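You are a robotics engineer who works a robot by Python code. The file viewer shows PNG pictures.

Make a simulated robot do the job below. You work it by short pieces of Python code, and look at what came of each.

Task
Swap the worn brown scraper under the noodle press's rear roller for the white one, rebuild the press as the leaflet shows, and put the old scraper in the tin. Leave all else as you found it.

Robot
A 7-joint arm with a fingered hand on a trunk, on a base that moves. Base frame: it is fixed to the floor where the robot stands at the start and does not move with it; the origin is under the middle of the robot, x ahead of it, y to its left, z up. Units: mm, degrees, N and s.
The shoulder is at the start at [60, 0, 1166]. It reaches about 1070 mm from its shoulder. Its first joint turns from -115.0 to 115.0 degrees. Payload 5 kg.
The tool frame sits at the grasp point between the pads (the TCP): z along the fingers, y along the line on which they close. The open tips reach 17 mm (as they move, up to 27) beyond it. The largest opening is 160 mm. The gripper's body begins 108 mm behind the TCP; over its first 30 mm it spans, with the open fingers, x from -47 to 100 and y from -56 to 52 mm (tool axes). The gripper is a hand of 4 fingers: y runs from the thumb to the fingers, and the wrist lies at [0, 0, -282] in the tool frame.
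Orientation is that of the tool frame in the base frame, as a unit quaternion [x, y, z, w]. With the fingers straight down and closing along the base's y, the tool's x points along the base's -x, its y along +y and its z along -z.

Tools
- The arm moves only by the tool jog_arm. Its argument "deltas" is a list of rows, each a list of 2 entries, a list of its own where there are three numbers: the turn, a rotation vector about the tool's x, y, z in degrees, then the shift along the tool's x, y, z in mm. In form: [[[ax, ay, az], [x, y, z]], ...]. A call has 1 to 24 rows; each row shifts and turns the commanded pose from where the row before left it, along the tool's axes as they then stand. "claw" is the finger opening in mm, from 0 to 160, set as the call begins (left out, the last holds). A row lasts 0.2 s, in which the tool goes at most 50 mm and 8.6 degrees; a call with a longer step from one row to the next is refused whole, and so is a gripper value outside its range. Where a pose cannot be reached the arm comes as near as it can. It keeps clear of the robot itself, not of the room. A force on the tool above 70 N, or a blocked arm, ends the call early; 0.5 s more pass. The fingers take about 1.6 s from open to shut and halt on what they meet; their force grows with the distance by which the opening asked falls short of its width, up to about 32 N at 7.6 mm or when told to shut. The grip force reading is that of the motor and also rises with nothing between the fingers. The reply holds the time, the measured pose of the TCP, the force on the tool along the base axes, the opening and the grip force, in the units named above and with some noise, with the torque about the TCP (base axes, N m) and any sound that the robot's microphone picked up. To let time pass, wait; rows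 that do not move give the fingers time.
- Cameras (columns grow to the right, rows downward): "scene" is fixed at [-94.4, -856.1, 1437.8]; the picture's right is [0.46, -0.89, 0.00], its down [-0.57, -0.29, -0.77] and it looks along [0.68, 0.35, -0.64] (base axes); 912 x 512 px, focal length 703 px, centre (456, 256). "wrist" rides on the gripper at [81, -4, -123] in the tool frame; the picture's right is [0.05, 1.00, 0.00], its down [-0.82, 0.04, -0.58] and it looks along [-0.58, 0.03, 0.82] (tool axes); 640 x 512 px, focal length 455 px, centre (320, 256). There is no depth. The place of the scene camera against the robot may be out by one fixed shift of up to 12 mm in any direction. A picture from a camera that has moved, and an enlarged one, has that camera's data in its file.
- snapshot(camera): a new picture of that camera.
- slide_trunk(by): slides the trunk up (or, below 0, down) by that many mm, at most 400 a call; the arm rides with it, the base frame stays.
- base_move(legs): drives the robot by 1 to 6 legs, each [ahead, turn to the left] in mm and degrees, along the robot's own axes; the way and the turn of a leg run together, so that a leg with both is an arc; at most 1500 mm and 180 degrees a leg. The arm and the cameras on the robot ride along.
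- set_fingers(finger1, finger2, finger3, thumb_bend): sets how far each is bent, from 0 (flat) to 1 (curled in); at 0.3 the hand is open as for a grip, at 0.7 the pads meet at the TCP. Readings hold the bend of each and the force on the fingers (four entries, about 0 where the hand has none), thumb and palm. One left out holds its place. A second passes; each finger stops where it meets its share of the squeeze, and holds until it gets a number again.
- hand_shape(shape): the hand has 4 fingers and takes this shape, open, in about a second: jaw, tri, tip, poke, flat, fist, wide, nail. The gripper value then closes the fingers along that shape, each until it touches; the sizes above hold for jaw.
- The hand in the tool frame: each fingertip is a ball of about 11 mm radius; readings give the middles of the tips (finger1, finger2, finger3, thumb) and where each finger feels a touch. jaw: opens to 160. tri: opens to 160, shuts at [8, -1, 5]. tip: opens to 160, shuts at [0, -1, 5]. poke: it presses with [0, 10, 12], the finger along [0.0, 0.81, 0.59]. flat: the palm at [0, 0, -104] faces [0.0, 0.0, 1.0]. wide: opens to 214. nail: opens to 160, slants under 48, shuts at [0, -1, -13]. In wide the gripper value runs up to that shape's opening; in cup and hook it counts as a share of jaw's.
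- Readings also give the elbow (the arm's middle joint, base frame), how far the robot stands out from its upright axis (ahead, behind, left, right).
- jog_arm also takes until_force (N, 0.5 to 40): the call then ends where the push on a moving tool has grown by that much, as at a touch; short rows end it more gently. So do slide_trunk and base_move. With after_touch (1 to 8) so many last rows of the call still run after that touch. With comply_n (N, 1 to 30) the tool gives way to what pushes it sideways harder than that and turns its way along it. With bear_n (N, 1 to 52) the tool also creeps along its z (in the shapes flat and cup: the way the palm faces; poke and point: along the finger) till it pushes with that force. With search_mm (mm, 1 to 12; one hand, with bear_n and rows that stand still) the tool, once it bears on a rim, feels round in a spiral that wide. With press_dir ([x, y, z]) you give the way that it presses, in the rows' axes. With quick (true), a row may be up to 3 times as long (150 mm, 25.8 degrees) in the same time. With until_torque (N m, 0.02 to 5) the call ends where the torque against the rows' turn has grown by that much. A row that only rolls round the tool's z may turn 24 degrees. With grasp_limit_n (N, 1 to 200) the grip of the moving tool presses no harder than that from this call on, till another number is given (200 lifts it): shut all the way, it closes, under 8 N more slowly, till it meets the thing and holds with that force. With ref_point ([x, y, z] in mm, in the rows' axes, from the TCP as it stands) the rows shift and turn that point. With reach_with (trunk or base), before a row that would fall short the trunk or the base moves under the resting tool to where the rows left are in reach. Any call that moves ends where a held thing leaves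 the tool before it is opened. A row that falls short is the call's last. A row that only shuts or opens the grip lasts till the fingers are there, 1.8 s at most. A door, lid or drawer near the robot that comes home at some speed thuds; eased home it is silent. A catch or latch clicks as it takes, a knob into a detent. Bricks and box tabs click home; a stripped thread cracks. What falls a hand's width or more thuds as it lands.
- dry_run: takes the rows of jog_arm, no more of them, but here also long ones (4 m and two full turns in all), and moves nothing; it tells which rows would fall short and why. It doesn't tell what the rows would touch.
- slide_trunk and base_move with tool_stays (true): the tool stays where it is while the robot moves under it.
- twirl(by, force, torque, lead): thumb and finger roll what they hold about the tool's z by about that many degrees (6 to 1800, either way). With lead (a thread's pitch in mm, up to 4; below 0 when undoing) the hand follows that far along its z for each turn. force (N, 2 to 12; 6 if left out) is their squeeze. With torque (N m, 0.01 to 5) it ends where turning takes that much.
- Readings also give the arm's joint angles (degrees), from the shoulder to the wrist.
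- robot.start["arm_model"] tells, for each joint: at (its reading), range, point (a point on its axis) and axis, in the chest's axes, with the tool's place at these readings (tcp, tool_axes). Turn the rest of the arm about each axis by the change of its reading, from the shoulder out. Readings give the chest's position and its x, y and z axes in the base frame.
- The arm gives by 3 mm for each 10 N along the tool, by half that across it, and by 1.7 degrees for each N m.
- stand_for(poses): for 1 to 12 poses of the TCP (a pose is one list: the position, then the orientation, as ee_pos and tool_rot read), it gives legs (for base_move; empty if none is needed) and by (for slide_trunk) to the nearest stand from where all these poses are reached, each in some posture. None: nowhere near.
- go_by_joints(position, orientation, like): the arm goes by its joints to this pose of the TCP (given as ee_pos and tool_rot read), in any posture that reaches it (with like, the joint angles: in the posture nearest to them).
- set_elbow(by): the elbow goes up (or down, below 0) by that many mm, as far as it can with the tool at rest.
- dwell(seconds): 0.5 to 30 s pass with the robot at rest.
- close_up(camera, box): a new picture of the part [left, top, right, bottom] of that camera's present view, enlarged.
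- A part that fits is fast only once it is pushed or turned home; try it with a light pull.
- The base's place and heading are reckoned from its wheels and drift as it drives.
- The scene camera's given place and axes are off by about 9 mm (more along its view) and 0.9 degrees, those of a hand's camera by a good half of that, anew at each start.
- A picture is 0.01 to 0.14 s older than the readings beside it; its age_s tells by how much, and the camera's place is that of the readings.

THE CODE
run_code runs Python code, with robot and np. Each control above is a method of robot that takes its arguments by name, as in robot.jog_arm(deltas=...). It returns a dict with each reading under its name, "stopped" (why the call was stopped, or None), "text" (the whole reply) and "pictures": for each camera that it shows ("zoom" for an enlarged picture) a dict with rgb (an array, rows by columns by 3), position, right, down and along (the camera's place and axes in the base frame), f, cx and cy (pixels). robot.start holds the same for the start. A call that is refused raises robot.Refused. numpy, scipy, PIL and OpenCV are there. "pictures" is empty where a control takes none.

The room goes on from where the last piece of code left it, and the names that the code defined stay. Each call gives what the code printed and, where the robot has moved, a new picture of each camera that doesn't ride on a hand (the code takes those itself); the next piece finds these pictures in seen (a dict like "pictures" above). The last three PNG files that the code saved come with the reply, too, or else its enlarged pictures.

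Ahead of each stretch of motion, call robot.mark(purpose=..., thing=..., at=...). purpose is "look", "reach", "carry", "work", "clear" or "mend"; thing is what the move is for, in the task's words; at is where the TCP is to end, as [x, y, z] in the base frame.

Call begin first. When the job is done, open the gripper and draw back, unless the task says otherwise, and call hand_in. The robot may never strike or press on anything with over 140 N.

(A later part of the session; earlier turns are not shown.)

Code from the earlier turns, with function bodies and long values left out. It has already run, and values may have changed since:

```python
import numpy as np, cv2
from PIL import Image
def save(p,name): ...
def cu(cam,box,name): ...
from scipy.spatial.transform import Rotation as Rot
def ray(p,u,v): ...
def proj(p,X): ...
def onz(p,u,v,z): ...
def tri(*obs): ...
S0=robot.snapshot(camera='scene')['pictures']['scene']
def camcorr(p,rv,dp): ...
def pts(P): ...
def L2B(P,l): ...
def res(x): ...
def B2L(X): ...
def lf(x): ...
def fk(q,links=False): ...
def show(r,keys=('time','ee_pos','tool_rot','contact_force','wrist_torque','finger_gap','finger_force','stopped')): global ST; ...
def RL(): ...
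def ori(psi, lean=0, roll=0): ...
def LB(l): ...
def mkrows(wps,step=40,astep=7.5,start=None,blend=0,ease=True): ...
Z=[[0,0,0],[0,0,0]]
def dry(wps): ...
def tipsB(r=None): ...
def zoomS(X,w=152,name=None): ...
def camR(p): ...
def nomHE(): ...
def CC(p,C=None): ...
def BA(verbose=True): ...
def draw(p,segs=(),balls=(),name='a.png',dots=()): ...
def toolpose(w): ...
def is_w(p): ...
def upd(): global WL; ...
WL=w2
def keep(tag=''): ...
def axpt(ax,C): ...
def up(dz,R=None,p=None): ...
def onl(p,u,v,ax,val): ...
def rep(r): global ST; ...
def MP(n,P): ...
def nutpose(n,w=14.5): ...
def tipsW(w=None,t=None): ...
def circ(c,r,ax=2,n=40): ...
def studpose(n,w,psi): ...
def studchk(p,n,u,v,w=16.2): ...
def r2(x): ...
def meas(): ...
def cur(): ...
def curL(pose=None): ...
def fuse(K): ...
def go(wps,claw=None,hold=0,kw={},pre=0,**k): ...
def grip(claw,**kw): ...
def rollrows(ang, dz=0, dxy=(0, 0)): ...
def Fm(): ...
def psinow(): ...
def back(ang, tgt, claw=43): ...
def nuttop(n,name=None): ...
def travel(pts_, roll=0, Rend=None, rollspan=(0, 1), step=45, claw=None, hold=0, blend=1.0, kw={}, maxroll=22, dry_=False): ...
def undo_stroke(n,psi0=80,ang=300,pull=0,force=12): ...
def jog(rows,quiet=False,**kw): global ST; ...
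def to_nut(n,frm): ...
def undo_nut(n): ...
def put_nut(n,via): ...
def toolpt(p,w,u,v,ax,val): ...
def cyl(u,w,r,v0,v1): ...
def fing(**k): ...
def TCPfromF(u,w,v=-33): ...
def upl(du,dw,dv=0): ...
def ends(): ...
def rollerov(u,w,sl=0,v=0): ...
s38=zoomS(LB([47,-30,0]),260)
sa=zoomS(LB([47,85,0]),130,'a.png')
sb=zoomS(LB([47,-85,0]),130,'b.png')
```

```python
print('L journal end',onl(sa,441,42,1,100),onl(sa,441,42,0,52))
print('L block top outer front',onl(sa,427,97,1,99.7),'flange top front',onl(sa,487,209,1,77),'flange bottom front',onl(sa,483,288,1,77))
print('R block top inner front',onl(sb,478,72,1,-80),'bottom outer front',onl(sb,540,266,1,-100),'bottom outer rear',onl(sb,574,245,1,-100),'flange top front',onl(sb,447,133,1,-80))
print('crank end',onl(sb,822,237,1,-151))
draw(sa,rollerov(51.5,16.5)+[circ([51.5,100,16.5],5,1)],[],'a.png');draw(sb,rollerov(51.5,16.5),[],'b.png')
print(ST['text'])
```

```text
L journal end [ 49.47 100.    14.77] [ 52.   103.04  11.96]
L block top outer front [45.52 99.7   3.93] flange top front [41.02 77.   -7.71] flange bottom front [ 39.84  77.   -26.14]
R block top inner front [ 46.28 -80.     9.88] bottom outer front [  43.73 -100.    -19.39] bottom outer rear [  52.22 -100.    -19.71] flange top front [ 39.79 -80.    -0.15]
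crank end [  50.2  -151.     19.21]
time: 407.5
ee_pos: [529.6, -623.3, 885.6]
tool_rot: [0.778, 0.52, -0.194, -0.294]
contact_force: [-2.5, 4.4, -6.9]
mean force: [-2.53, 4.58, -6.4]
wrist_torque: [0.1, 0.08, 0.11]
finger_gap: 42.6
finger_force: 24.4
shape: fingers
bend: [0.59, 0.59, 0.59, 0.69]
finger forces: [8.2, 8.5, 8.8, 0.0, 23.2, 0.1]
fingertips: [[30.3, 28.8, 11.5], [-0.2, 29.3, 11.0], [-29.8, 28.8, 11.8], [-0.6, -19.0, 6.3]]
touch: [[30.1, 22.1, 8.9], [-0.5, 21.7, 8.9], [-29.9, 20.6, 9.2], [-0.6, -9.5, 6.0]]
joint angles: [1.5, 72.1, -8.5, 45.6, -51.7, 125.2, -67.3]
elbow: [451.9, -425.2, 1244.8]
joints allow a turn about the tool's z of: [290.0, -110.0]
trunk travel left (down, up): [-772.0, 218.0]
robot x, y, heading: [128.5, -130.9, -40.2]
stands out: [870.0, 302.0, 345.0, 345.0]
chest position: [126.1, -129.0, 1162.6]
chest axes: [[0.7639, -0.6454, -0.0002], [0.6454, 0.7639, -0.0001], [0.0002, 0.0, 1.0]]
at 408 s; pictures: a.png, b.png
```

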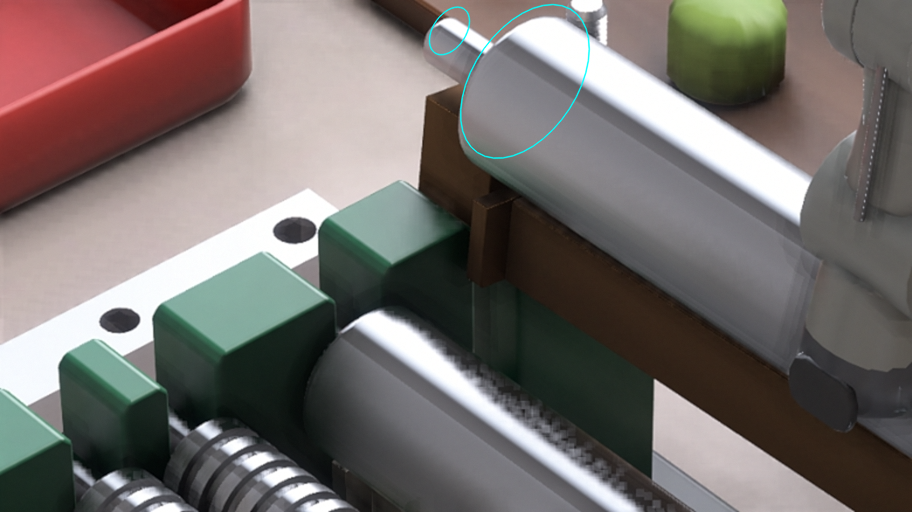

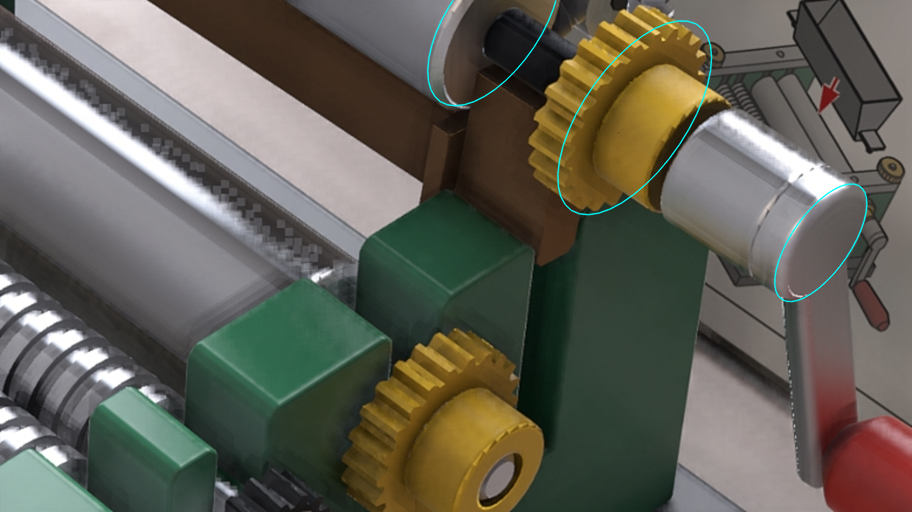

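```python
sa=zoomS(LB([50,-88,10]),60,'a.png');sb=zoomS(LB([50,84,5]),60,'b.png');wc=cu('wrist',[260,330,390,440],'c.png')
```

```text
at 408 s; pictures: a.png, b.png, c.png
```

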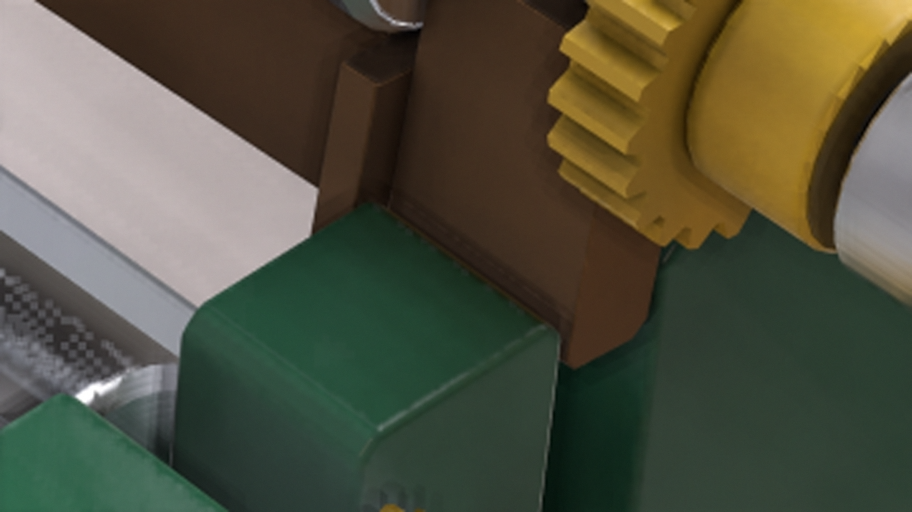

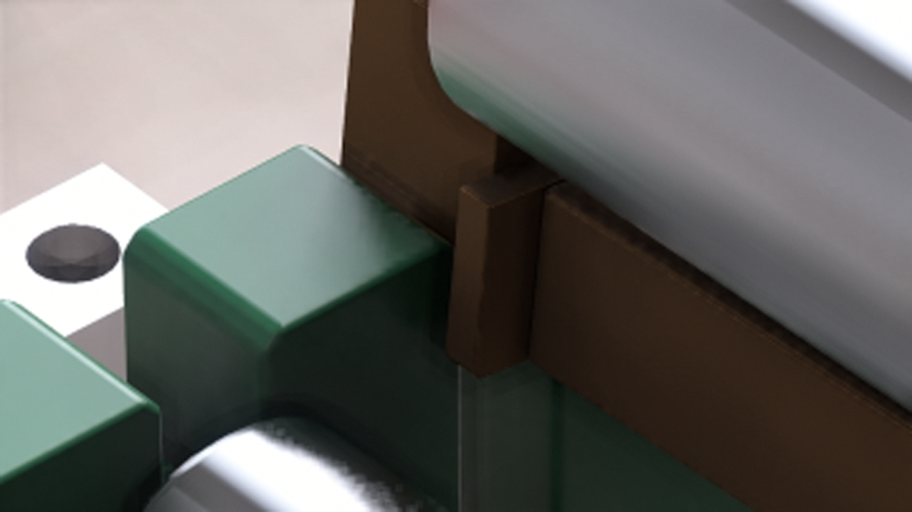

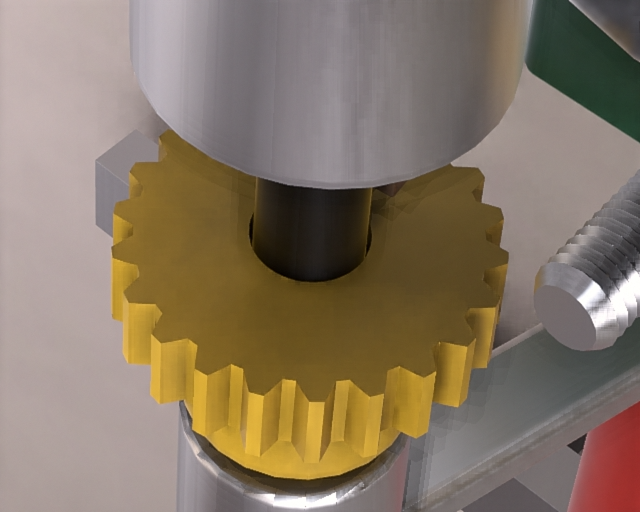

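```python
robot.mark(purpose='mend',thing='rear roller',at=LB([66,-34,13]).tolist())
r=go([upl(-4.5,-3,0.7),upl(-4.5,-10,0.7)],step=2.5,hold=2,ease=False,kw=dict(until_force=10))
def ends2():
    a=np.asarray(zoomS(LB([52,85,-5]),130)['rgb'])[0:400,280:680];b=np.asarray(zoomS(LB([52,-88,-5]),130)['rgb'])[0:400,280:680]
    return np.vstack([a,b])
ims=[ends2()]
Image.fromarray(np.hstack(ims).astype(np.uint8)).save('b.png')
```

```text
t 409.1 [ 49.  -33.9  12.5] psi 270.3 lean 41.0 roll -0.1 Fm [-0.   1.2 -4.6] T [0.07 0.02 0.09] gap 42.2 gf 23.8 ff [7.9, 8.5, 8.9, 0.0, 22.8, 0.1] q [2, 72, -8, 47, -50, 123, -65] ['touch: [[29.8, 22.6, 9.5], [0.2, 22.2, 8.4], [-29.5, 22.2, 8.6], [0.3, -10.3, 5.3]]']
at 409 s; pictures: scene, b.png
```

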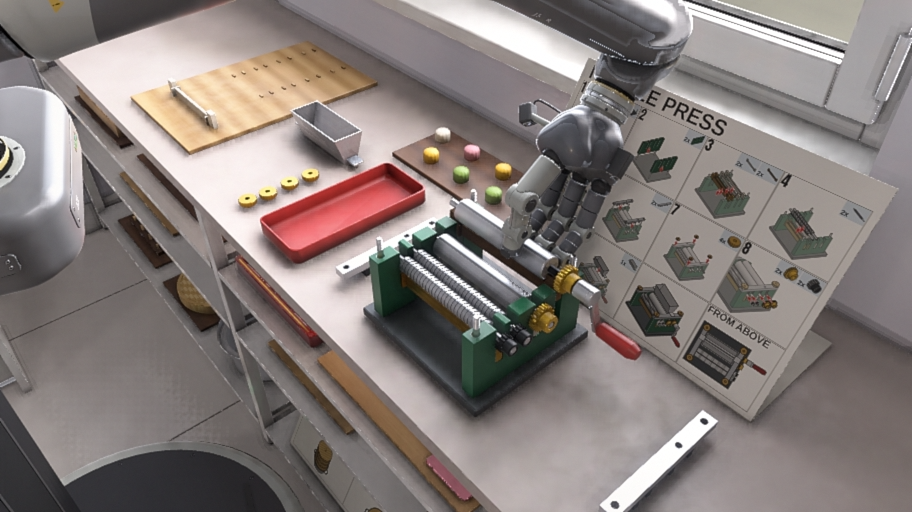

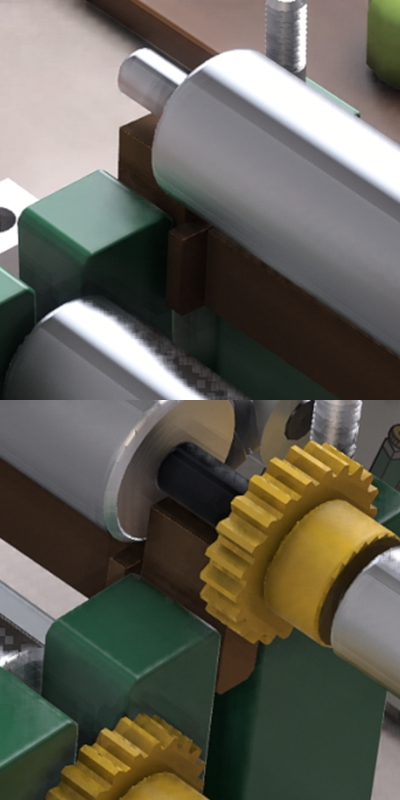

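```python
for k in range(2):
    r=go([upl(4,0)],step=1.5,hold=3,ease=False)
    ims.append(ends2())
    if r['bad'] or abs(Fm()[0])>9: break
Image.fromarray(np.hstack(ims).astype(np.uint8)).save('b.png');print(curL(cur()))
```

```text
t 410.4 [ 51.5 -33.   13.3] psi 270.3 lean 41.0 roll -0.2 Fm [-2.4  0.8 -5.5] T [0.02 0.04 0.06] gap 42.2 gf 24.5 ff [8.4, 8.7, 8.4, 0.0, 23.0, 0.1] q [2, 73, -8, 46, -51, 124, -66] ['touch: [[30.1, 22.5, 8.9], [-0.2, 22.2, 9.4], [-30.4, 20.6, 9.2], [0.7, -10.5, 6.5]]']
t 411.7 [ 55.9 -34.6  11.9] psi 270.2 lean 41.0 roll -0.2 Fm [-1.4  1.  -4.6] T [-0.01  0.06  0.05] gap 42.2 gf 24.1 ff [8.3, 8.6, 8.3, 0.1, 23.0, 0.1] q [2, 74, -8, 43, -52, 126, -67] ['touch: [[29.6, 21.5, 9.1], [0.1, 23.1, 8.1], [-29.7, 21.7, 9.3], [-0.2, -9.8, 6.4]]']
(array([ 56.3, -34. ,  13. ]), 'psi 270.0 lean 41.0 roll 0.0')
at 412 s; pictures: scene, b.png
```

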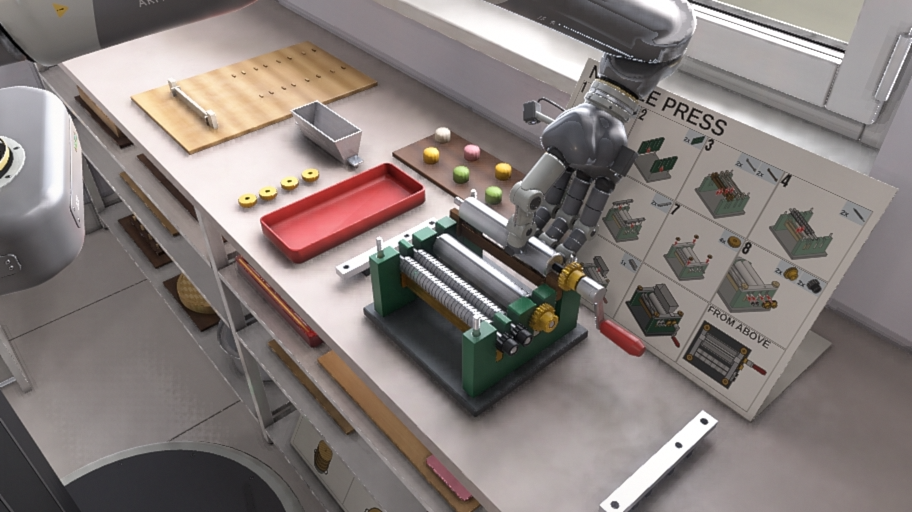

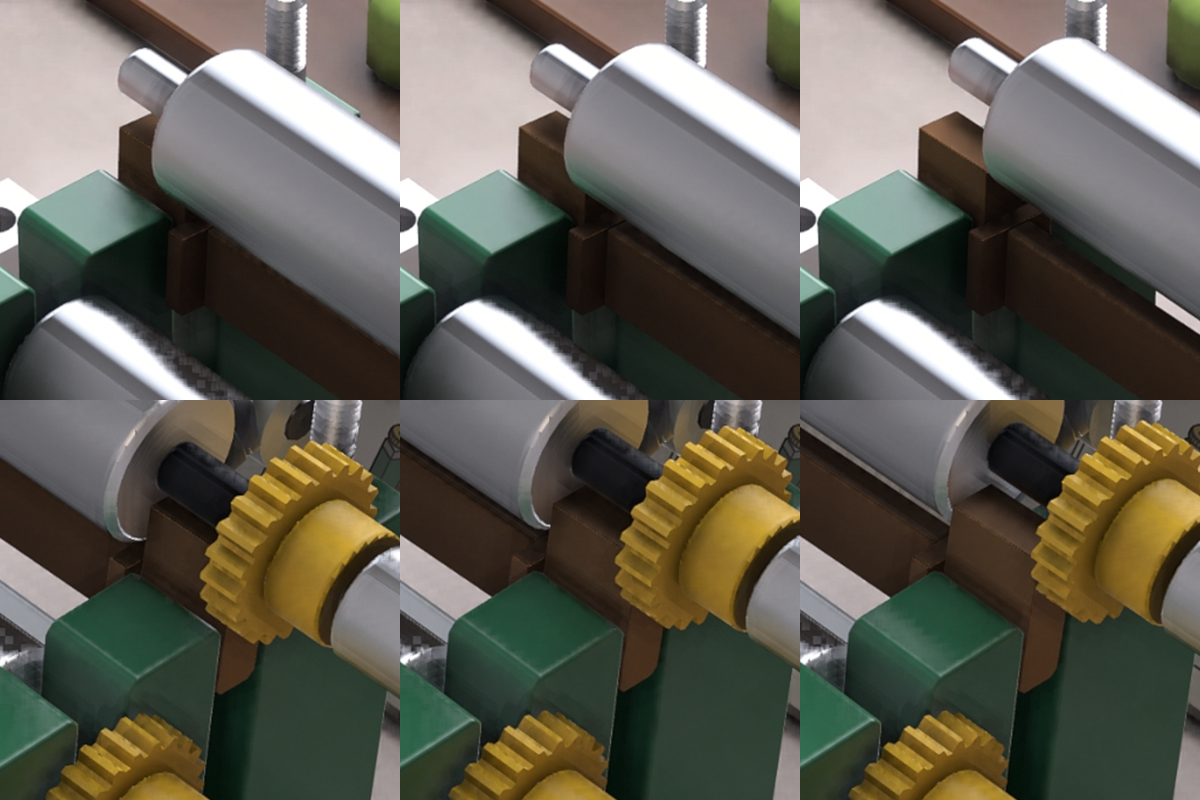

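```python
r=go([upl(7,1),upl(11,5)],step=2.5,hold=3,ease=False,kw=dict(until_force=6))
Image.fromarray(np.hstack([ims[-1],ends2()]).astype(np.uint8)).save('b.png');print(curL(cur()));save(WL,'a.png')
```

```text
t 413.7 [ 67.4 -33.8  18.7] psi 270.1 lean 40.9 roll -0.1 Fm [ 0.4  0.  -5.1] T [-0.01  0.01  0.05] gap 42.2 gf 24.3 ff [8.6, 8.6, 8.5, 0.1, 22.7, 0.0] q [1, 76, -10, 38, -54, 131, -71] ['touch: [[30.5, 21.8, 8.5], [0.2, 21.9, 8.0], [-29.3, 21.1, 9.3], [0.4, -8.9, 5.8]]']
(array([ 67.3, -34. ,  18. ]), 'psi 270.0 lean 41.0 roll 0.0')
at 414 s; pictures: scene, b.png, a.png
```

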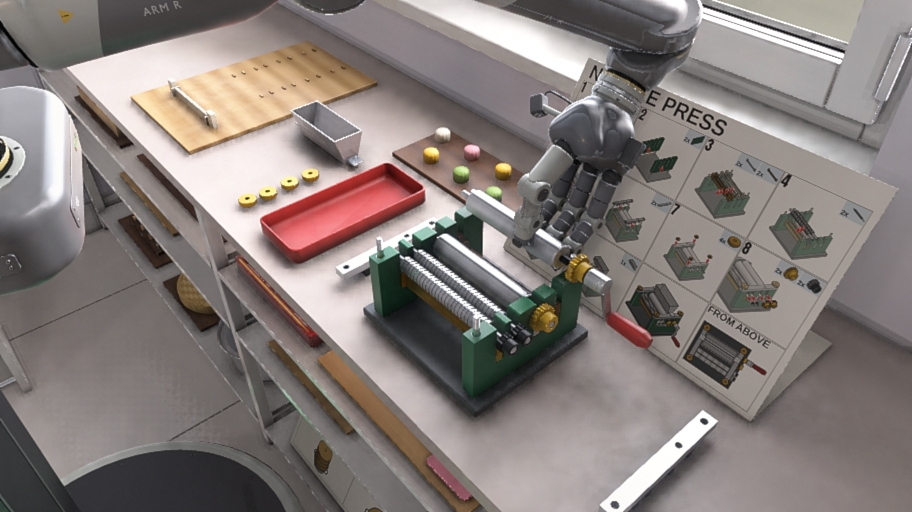

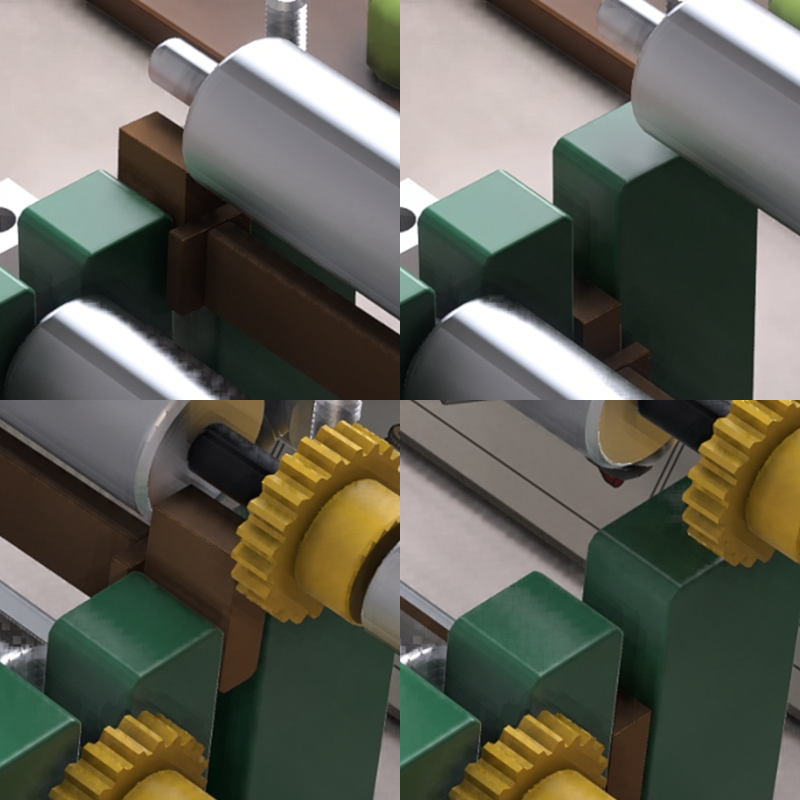

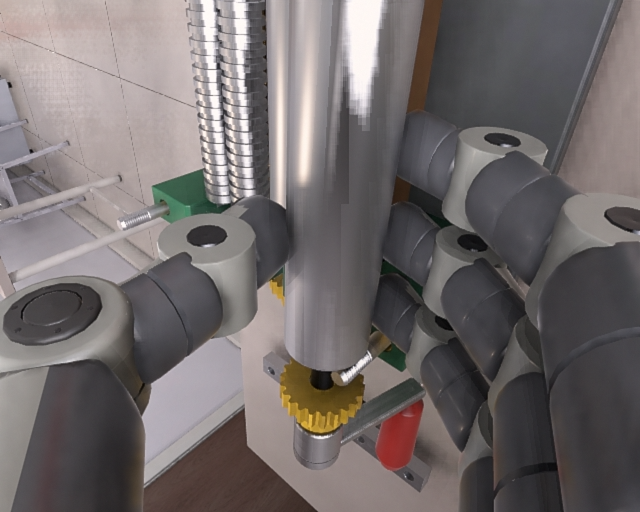

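```python
w39=keep('rollfree');w39a=cu('wrist',[240,300,440,490],'c.png')
s39=cu('scene',[535,240,695,360],'a.png')
s39b=zoomS(LB([66,0,10]),260,'b.png')
```

```text
at 414 s; pictures: c.png, a.png, b.png
```

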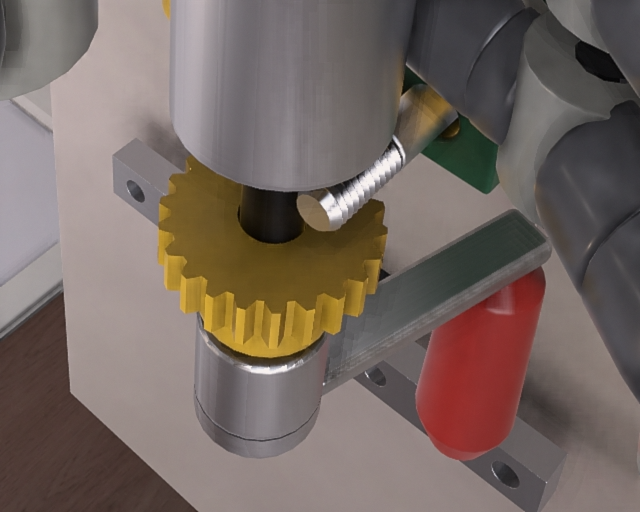

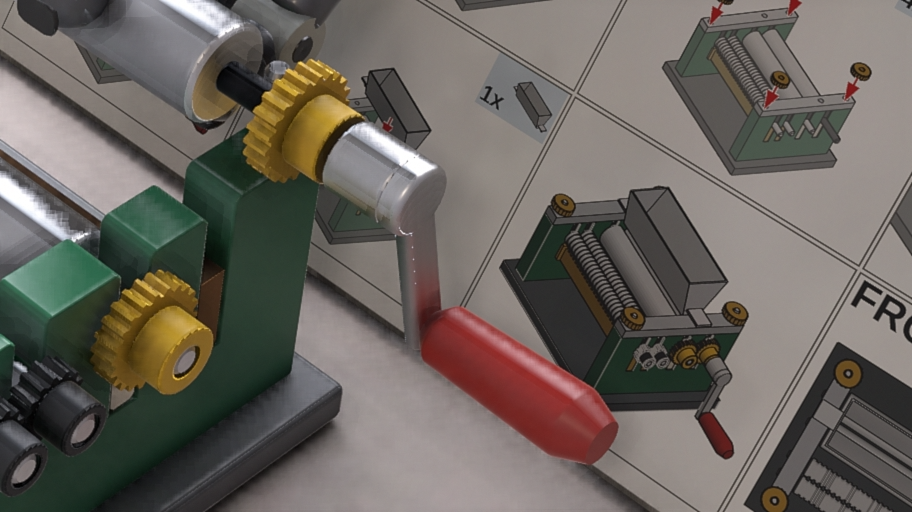

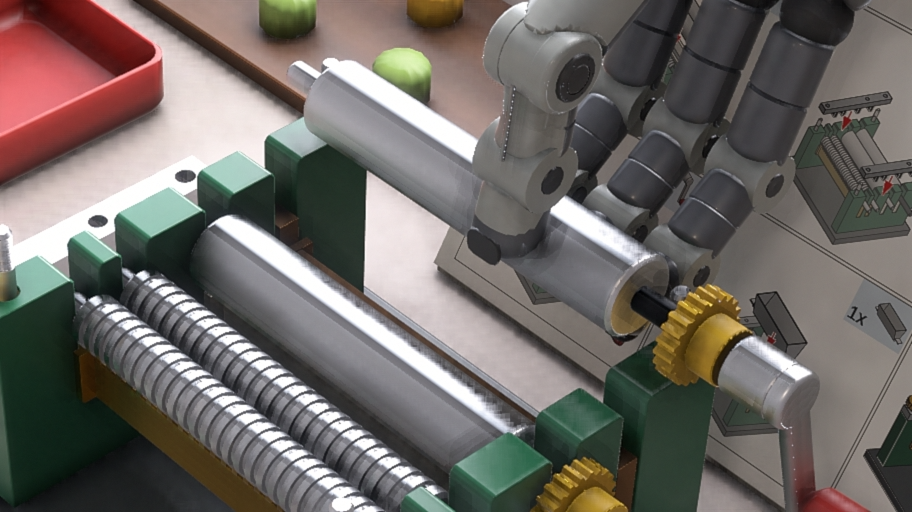

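```python
q0=dict(S0);k_=912/ (115*912/512);# first close-up of the crank was box [480,280,640,395]
sc=512/115;q0.update(f=S0['f']*sc,cx=456+(S0['cx']-560)*sc,cy=256+(S0['cy']-337.5)*sc)
he=onl(q0,733,472,0,47.5);hub=onl(q0,588,195,0,47);print('start: handle end',he,'hub',hub)
h1=onl(s39,602,441,1,he[1]);h0=onl(s39,422,200,1,hub[1]);print(h1,h0,np.linalg.norm((h1-h0)[[0,2]]),np.degrees(np.arctan2(h1[0]-h0[0],h0[2]-h1[2])))
print('roller right face centre',onl(s39,227,77,1,-79.5),'left journal',onl(s39b,299,73,1,100))
print('tri gear bore',B2L(tri((CC(s39),422,200),(CC(w39a),254,412))[0]))
```

```text
start: handle end [  47.5  -208.27  -92.49] hub [  47.   -149.63  -33.28]
[  85.93 -208.27  -46.59] [  69.12 -149.63   11.91] 60.85746334440115 16.02677801351564
roller right face centre [ 68.47 -79.5   10.66] left journal [ 69.93 100.     9.46]
tri gear bore [  69.23 -150.81   13.34]
at 414 s; pictures: none, as the robot has not moved
```

```python
def oriY(lam,yaw): return Rot.from_euler('z',yaw,degrees=True)*ori(270,lam)
PK=np.array([-4,-218.])
wp=[(LB([58,-34,45]),oriY(36,0),15),(LB([45,-45,66]),oriY(12,0)),(LB([20,-130,66]),oriY(0,-40)),(LB([*PK,45]),oriY(-8,-90)),(LB([*PK,-78]),oriY(-15,-90),25)]
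dry([w[:2] for w in wp])
robot.mark(purpose='carry',thing='rear roller',at=LB([*PK,-98]).tolist())
r=go(wp,step=30,astep=6.5,blend=1.0,hold=2)
w40=keep('rollhover');save(WL,'a.png');s40=zoomS(LB([-10,-225,-90]),330,'b.png')
```

```text
every row is in reach
fingertips at the last pose, as now bent (base frame): [[421.0, -811.0, 782.0], [394.0, -799.0, 783.0], [366.0, -788.0, 782.0], [412.0, -755.0, 776.0]]
t 420.1 [  -3.5 -217.7  -76.8] psi 180.0 lean 0.0 roll -14.9 Fm [ 0.2 -0.4 -5.1] T [ 0.04 -0.03 -0.03] gap 42.1 gf 23.9 ff [7.6, 7.8, 7.7, 0.0, 23.9, 0.1] q [8, 57, -22, 90, 6, 31, 34] ['touch: [[29.8, 22.2, 8.9], [-0.6, 21.1, 8.2], [-29.8, 21.4, 8.9], [0.2, -9.8, 6.1]]']
at 420 s; pictures: scene, a.png, b.png
```

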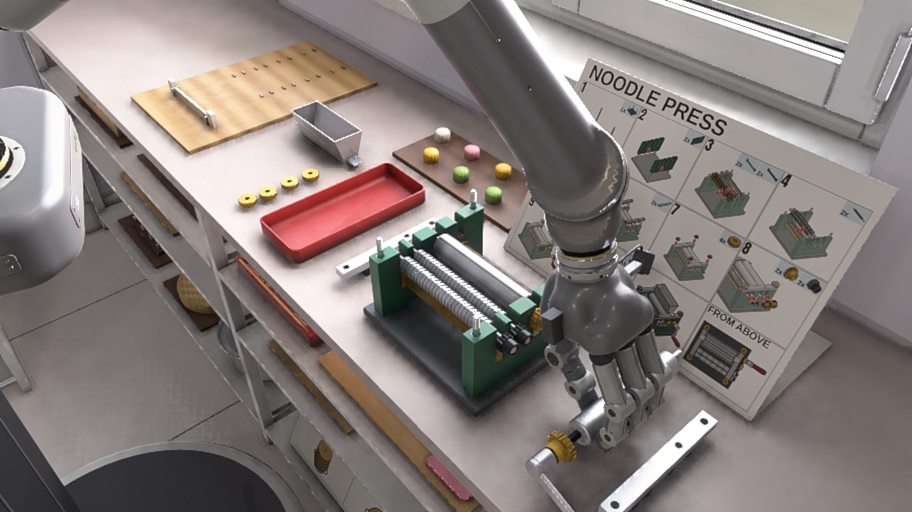

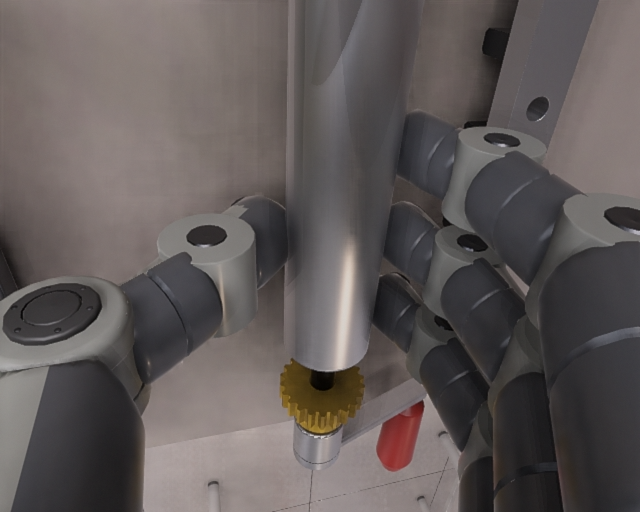

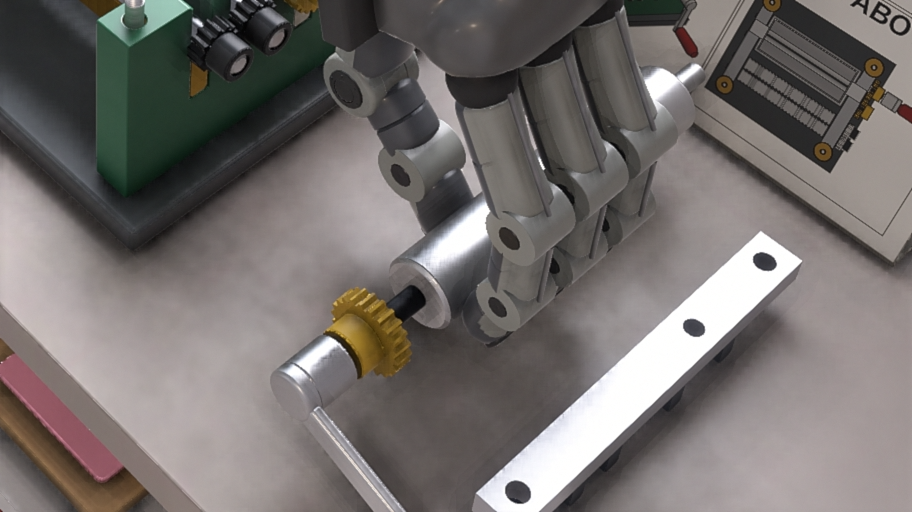

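```python
r=go([up(-24)],step=2.5,ease=False,kw=dict(until_force=3.5))
r=jog([Z,Z,Z])
save(WL,'a.png');s41=zoomS(LB([-10,-225,-90]),330,'b.png')
```

```text
t 422.7 [  -3.9 -219.5  -98. ] psi 180.0 lean 0.2 roll -14.9 F [-0.8  0.1 -4.4] T [0.04 0.07 0.07] gap 42.6 gf 15.1 ff [4.7, 4.7, 5.0, 0.0, 15.8, 0.0] q [9, 59, -21, 89, 6, 29, 35] ['touch: [[29.3, 15.6, 8.4], [0.0, 15.6, 7.3], [-30.1, 16.3, 7.1], [0.1, -15.2, 5.4]]', "stopped in row 10: the force on the tool changed by as much as was asked; the commanded pose now lies on the row's line, as far along as the tool got"]
t 423.5 [  -4.8 -218.6  -98.4] psi 180.1 lean 0.2 roll -15.0 Fm [ 0.5 -0.3 -4.6] T [ 0.02  0.1  -0.01] gap 42.2 gf 21.1 ff [6.8, 6.6, 6.6, 0.0, 21.3, 0.0] q [9, 59, -21, 89, 6, 29, 35] ['touch: [[29.6, 18.4, 7.9], [-0.2, 18.4, 7.2], [-30.1, 16.7, 8.3], [0.3, -12.7, 4.1]]']
at 424 s; pictures: scene, a.png, b.png
```

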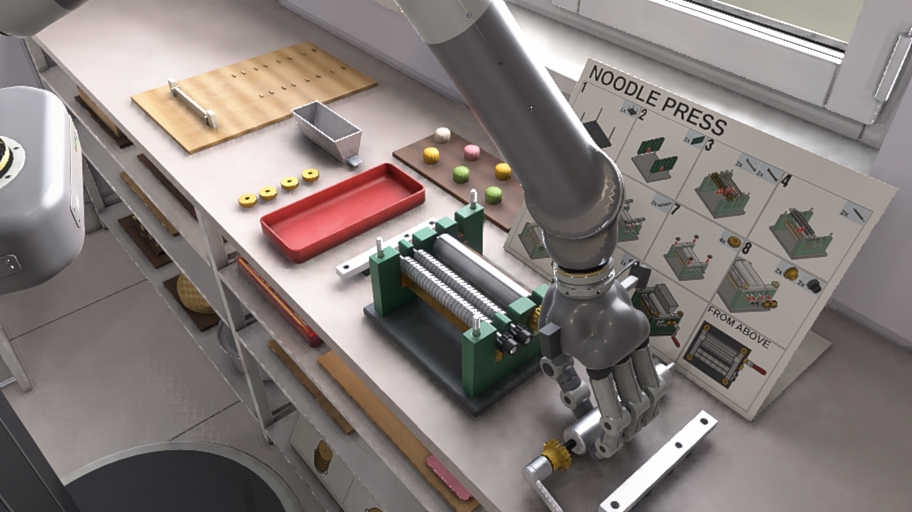

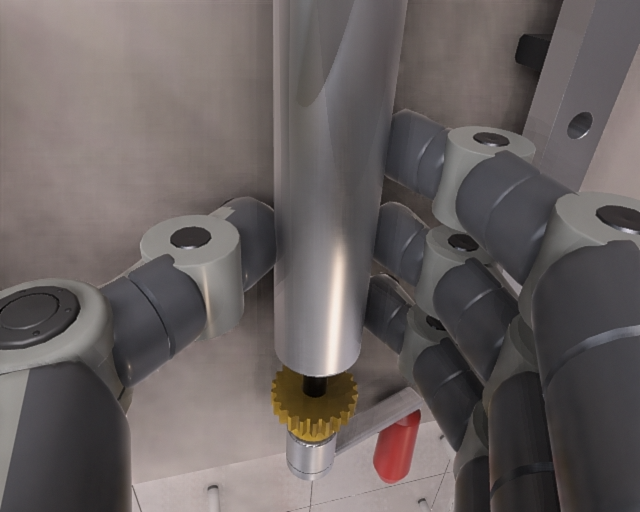

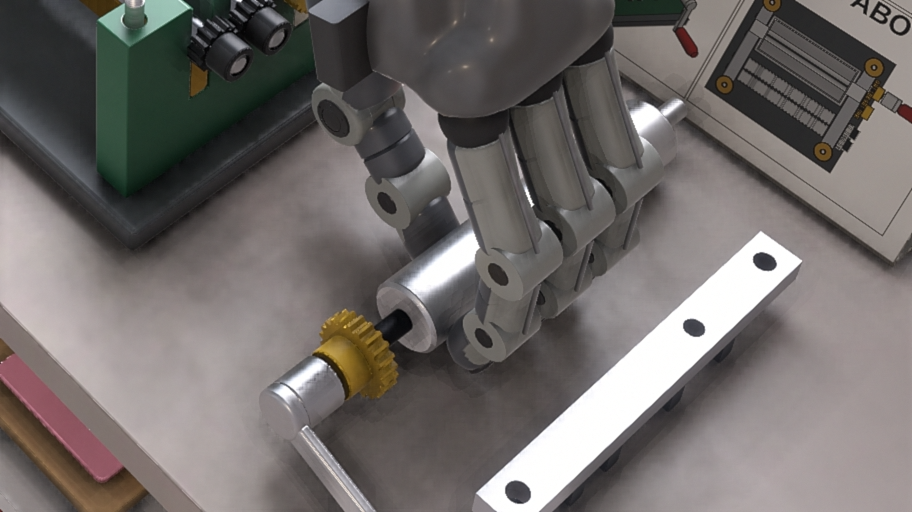

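```python
robot.mark(purpose='clear',thing='rear roller',at=LB([-4,-212,-20]).tolist())
fing(finger1=0.555,finger2=0.555,finger3=0.555,thumb_bend=0.645)
w42=keep('rolldown');save(WL,'a.png');s42=zoomS(LB([-10,-225,-90]),330,'b.png');print(B2L(tipsW()))
```

```text
t 424.8 [  -3.3 -218.7  -98. ] psi 180.1 lean -0.1 roll -15.0 Fm [-0.1  0.6 -1.1] T [ 0.   -0.01 -0.01] gap 50.8 gf 0.7 ff [0.0, 0.0, 0.0, 0.0, 0.7, 0.0] q [9, 59, -21, 89, 6, 29, 35] ['touch: [-, -, -, [0.0, -7.0, 6.4]]']
bend [0.55, 0.55, 0.55, 0.67] tips [[29.7, 38.8, 8.2], [-0.3, 39.5, 6.6], [-30.5, 38.7, 7.8], [-0.8, -19.7, 4.1]]
[[  26.52 -258.64  -95.38]
 [  -3.49 -258.96  -93.69]
 [ -33.68 -258.56  -95.09]
 [  -4.08 -201.14 -106.65]]
at 425 s; pictures: scene, a.png, b.png
```

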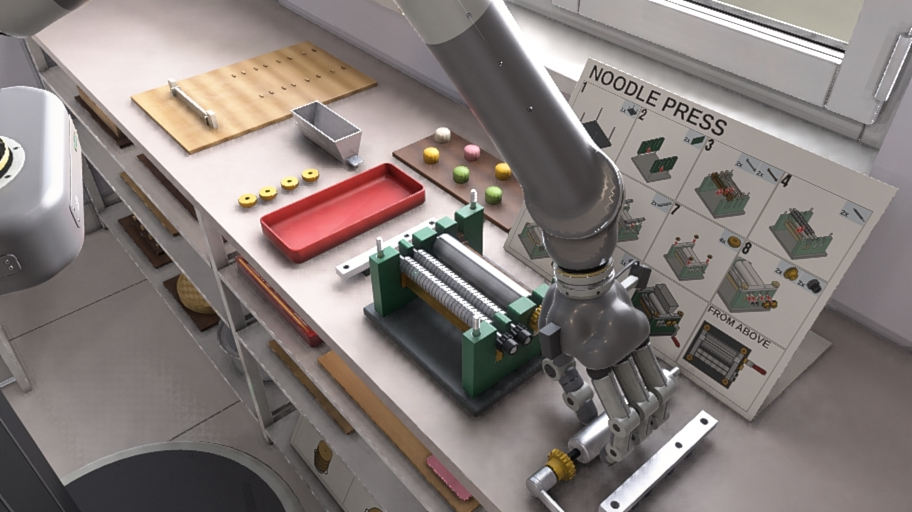

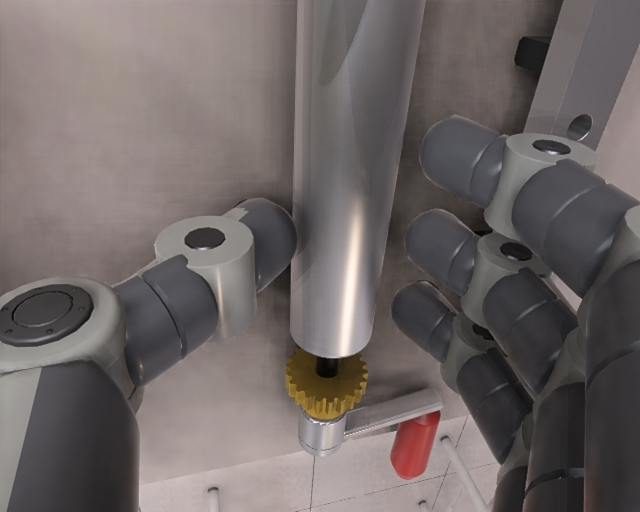

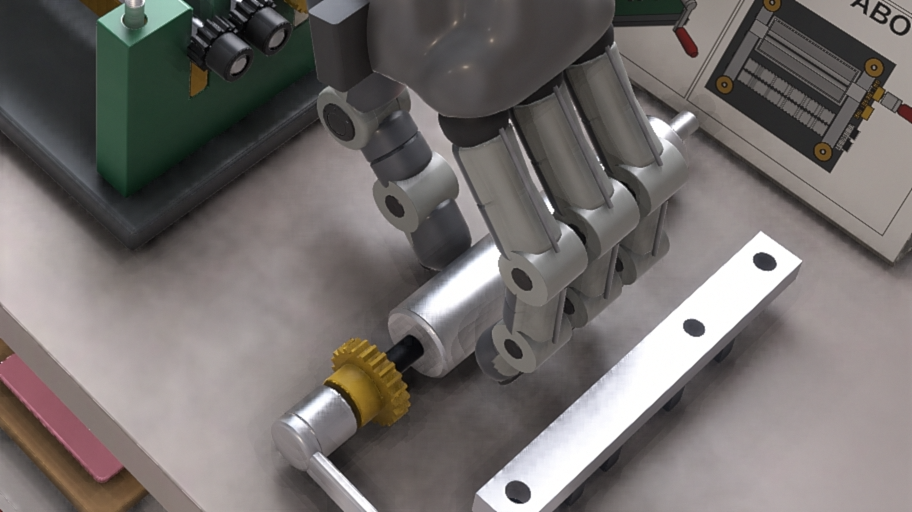

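```python
def tcpF(u,w,lam,v=0,yf=13,zf=6):
    l=np.radians(lam);y=np.array([np.cos(l),-np.sin(l)]);z=np.array([-np.sin(l),-np.cos(l)]);p=np.array([u,w])-yf*y-zf*z
    return (LB([p[0],v,p[1]]),ori(270,lam))
wp=[(LB([-4,-216,-91]),oriY(-15,-90),5),(LB([-4,-217,-50]),oriY(-10,-90),20),(LB([5,-195,45]),oriY(0,-75)),(LB([45,-60,70]),oriY(25,-15)),tcpF(74,10,35)]
robot.mark(purpose='reach',thing='brown scraper',at=tcpF(58.5,-69,35)[0].tolist())
r=go(wp,step=42,astep=8.2,blend=0.8)
fing(finger1=0.69,finger2=0.69,finger3=0.69,thumb_bend=0.3)
w43=keep('scr0');save(WL,'a.png');s43=cu('scene',[500,340,740,512],'b.png');print(B2L(tipsW()))
```

```text
t 428.9 [65.2 -0.1 22.2] psi 269.9 lean 34.7 roll -0.0 F [0.6 0.  0.3] T [ 0.02 -0.05  0.  ] gap 57.4 gf 0.1 ff [0.0, 0.0, 0.0, 0.0, 0.1, 0.0] q [1, 65, -3, 56, -45, 111, -54] []
t 430.2 [64.6  0.3 21.7] psi 269.9 lean 34.8 roll -0.0 Fm [-0.4 -0.  -0. ] T [ 0.02 -0.03 -0.02] gap 71.5 gf 0.1 ff [0.0, 0.1, 0.0, 0.0, 0.1, 0.0] q [1, 65, -3, 56, -45, 111, -54] []
bend [0.69, 0.69, 0.69, 0.54] tips [[29.2, 12.7, 5.8], [0.0, 12.4, 5.8], [-30.5, 12.2, 6.3], [0.3, -67.9, 8.4]]
[[ 72.41  29.37   9.54]
 [ 72.12   0.17   9.74]
 [ 71.62 -30.33   9.48]
 [  4.71   0.63  53.46]]
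at 430 s; pictures: scene, a.png, b.png
```

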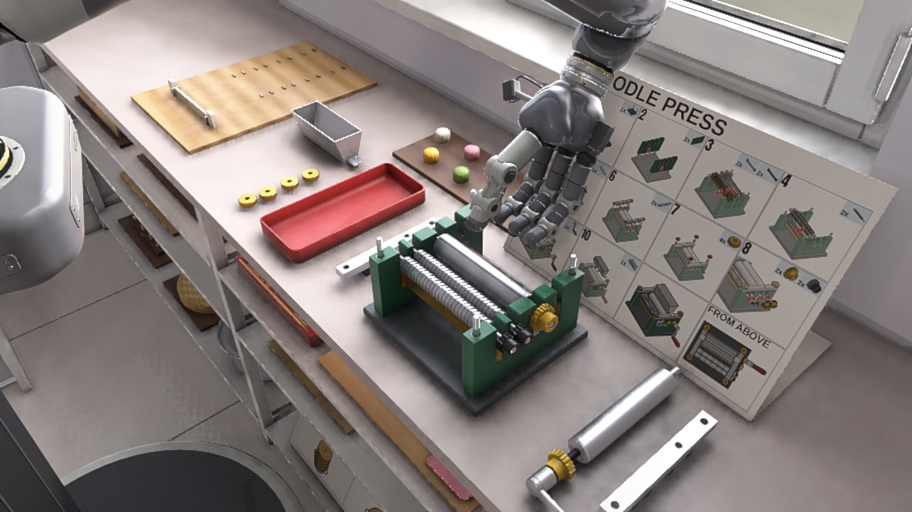

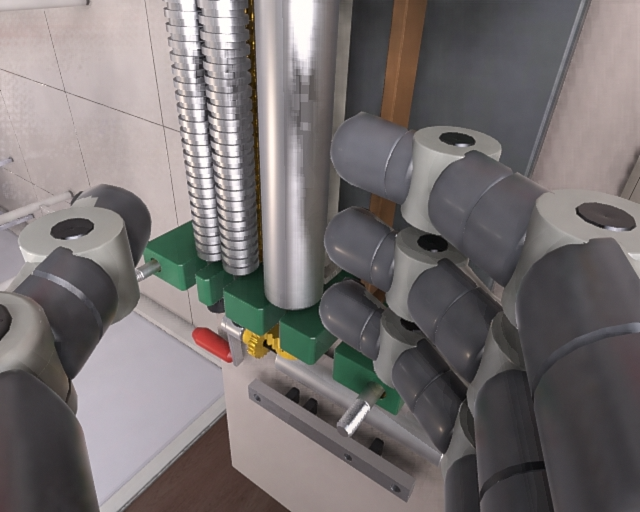

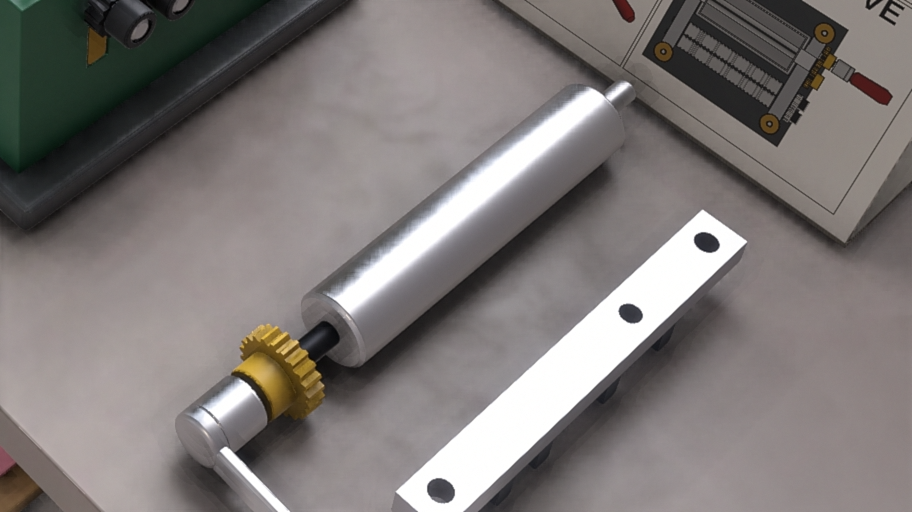

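```python
r=go([tcpF(68,-36,35)],step=12,hold=2)
print(ST['bend'],B2L(tipsW()))
BL=[LB([[49.5,-77,-52],[49.5,77,-52]]),LB([[44.5,-77,-52],[44.5,77,-52]]),LB([[49.5,-77,-69],[49.5,77,-69]])]
w44=keep('scr1');draw(cu('wrist',[200,0,560,400],'a.png'),BL+cyl(13,-34,16,-78,78),[],'a.png')
```

```text
t 432.1 [ 59.6   1.7 -23.6] psi 269.9 lean 34.8 roll -0.0 Fm [0.2 0.4 0.1] T [-0.    0.01  0.02] gap 96.2 gf 0.1 ff [0.1, 0.0, 0.0, 0.0, 0.1, 0.0] q [1, 69, -3, 56, -43, 106, -51] []
[0.69, 0.69, 0.69, 0.31] [[ 66.73  30.43 -36.47]
 [ 66.45   1.23 -36.29]
 [ 65.96 -29.27 -36.58]
 [-19.57   0.96  26.54]]
at 432 s; pictures: scene, a.png
```

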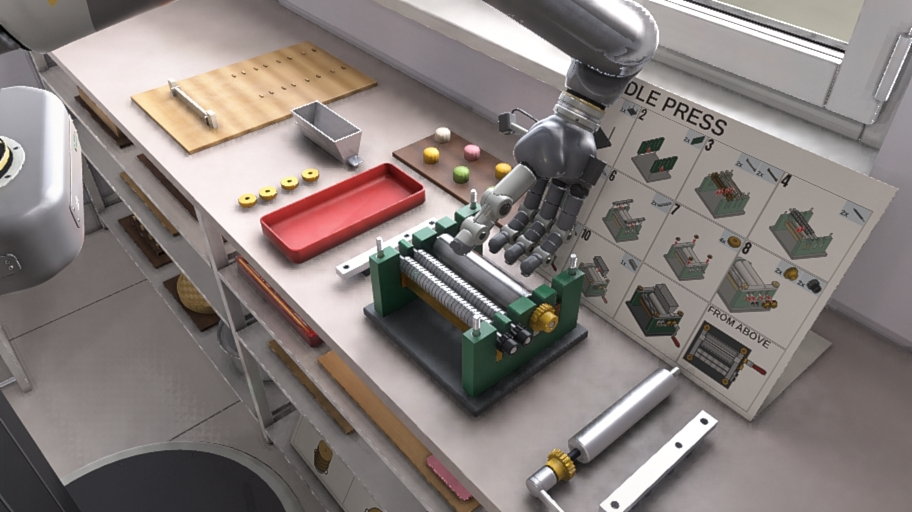

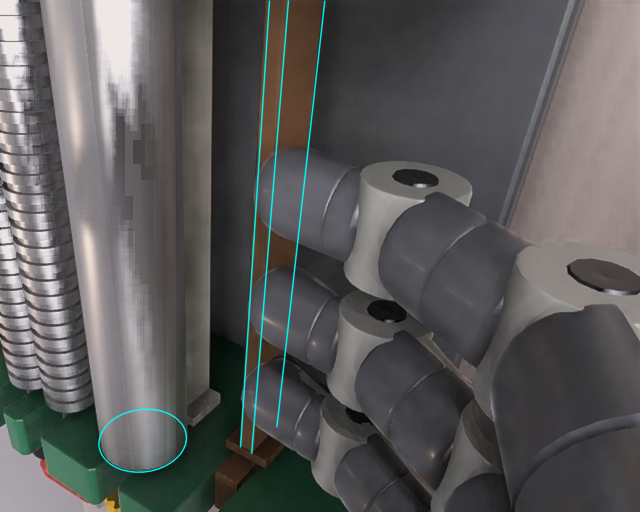

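```python
r=go([tcpF(65.5,-68.5,35)],step=10,hold=1)
r=go([tcpF(54,-68.5,35)],step=1.5,ease=False,kw=dict(until_force=2.5))
r=jog([Z,Z,Z])
print(B2L(tipsW()),curL(cur()))
w45=keep('scr2');draw(cu('wrist',[200,0,560,400],'a.png'),BL,[],'a.png');zoomS(LB([40,0,-30]),230,'b.png')
```

```text
t 433.8 [ 58.2   0.3 -56.9] psi 270.0 lean 34.8 roll -0.1 F [ 0.2 -0.9 -0.3] T [-0.01 -0.01  0.01] gap 95.4 gf 0.1 ff [0.2, 0.0, 0.0, 0.1, 0.0, 0.0] q [2, 72, -2, 55, -42, 104, -50] []
t 435.6 [ 53.6  -0.1 -56.4] psi 270.1 lean 34.7 roll -0.0 F [3.  0.4 0.3] T [-0.03 -0.07  0.06] gap 97.3 gf 1.4 ff [0.2, 0.7, 2.3, 0.0, 0.1, 0.1] q [2, 71, -2, 57, -41, 102, -49] ['touch: [-, [-0.1, 4.3, 12.1], [-30.1, 3.6, 12.4], -]', "stopped in row 7: the force on the tool changed by as much as was asked; the commanded pose now lies on the row's line, as far along as the tool got"]
t 436.7 [ 53.   -0.1 -56.2] psi 270.0 lean 34.8 roll -0.1 Fm [2.1 0.1 0.2] T [-0.02 -0.02  0.  ] gap 98.5 gf 1.2 ff [0.0, 0.5, 0.8, 0.0, 0.0, 0.1] q [2, 71, -2, 57, -41, 102, -49] ['touch: [-, [0.3, 4.9, 13.3], [-29.7, 5.4, 11.7], -]']
[[ 60.51  29.21 -68.06]
 [ 59.92  -1.49 -70.93]
 [ 60.75 -31.29 -69.3 ]
 [-26.95  -1.07  -4.23]] (array([ 53.4,  -0.1, -56.4]), 'psi 270.1 lean 34.8 roll -0.0')
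at 437 s; pictures: scene, a.png, b.png
```

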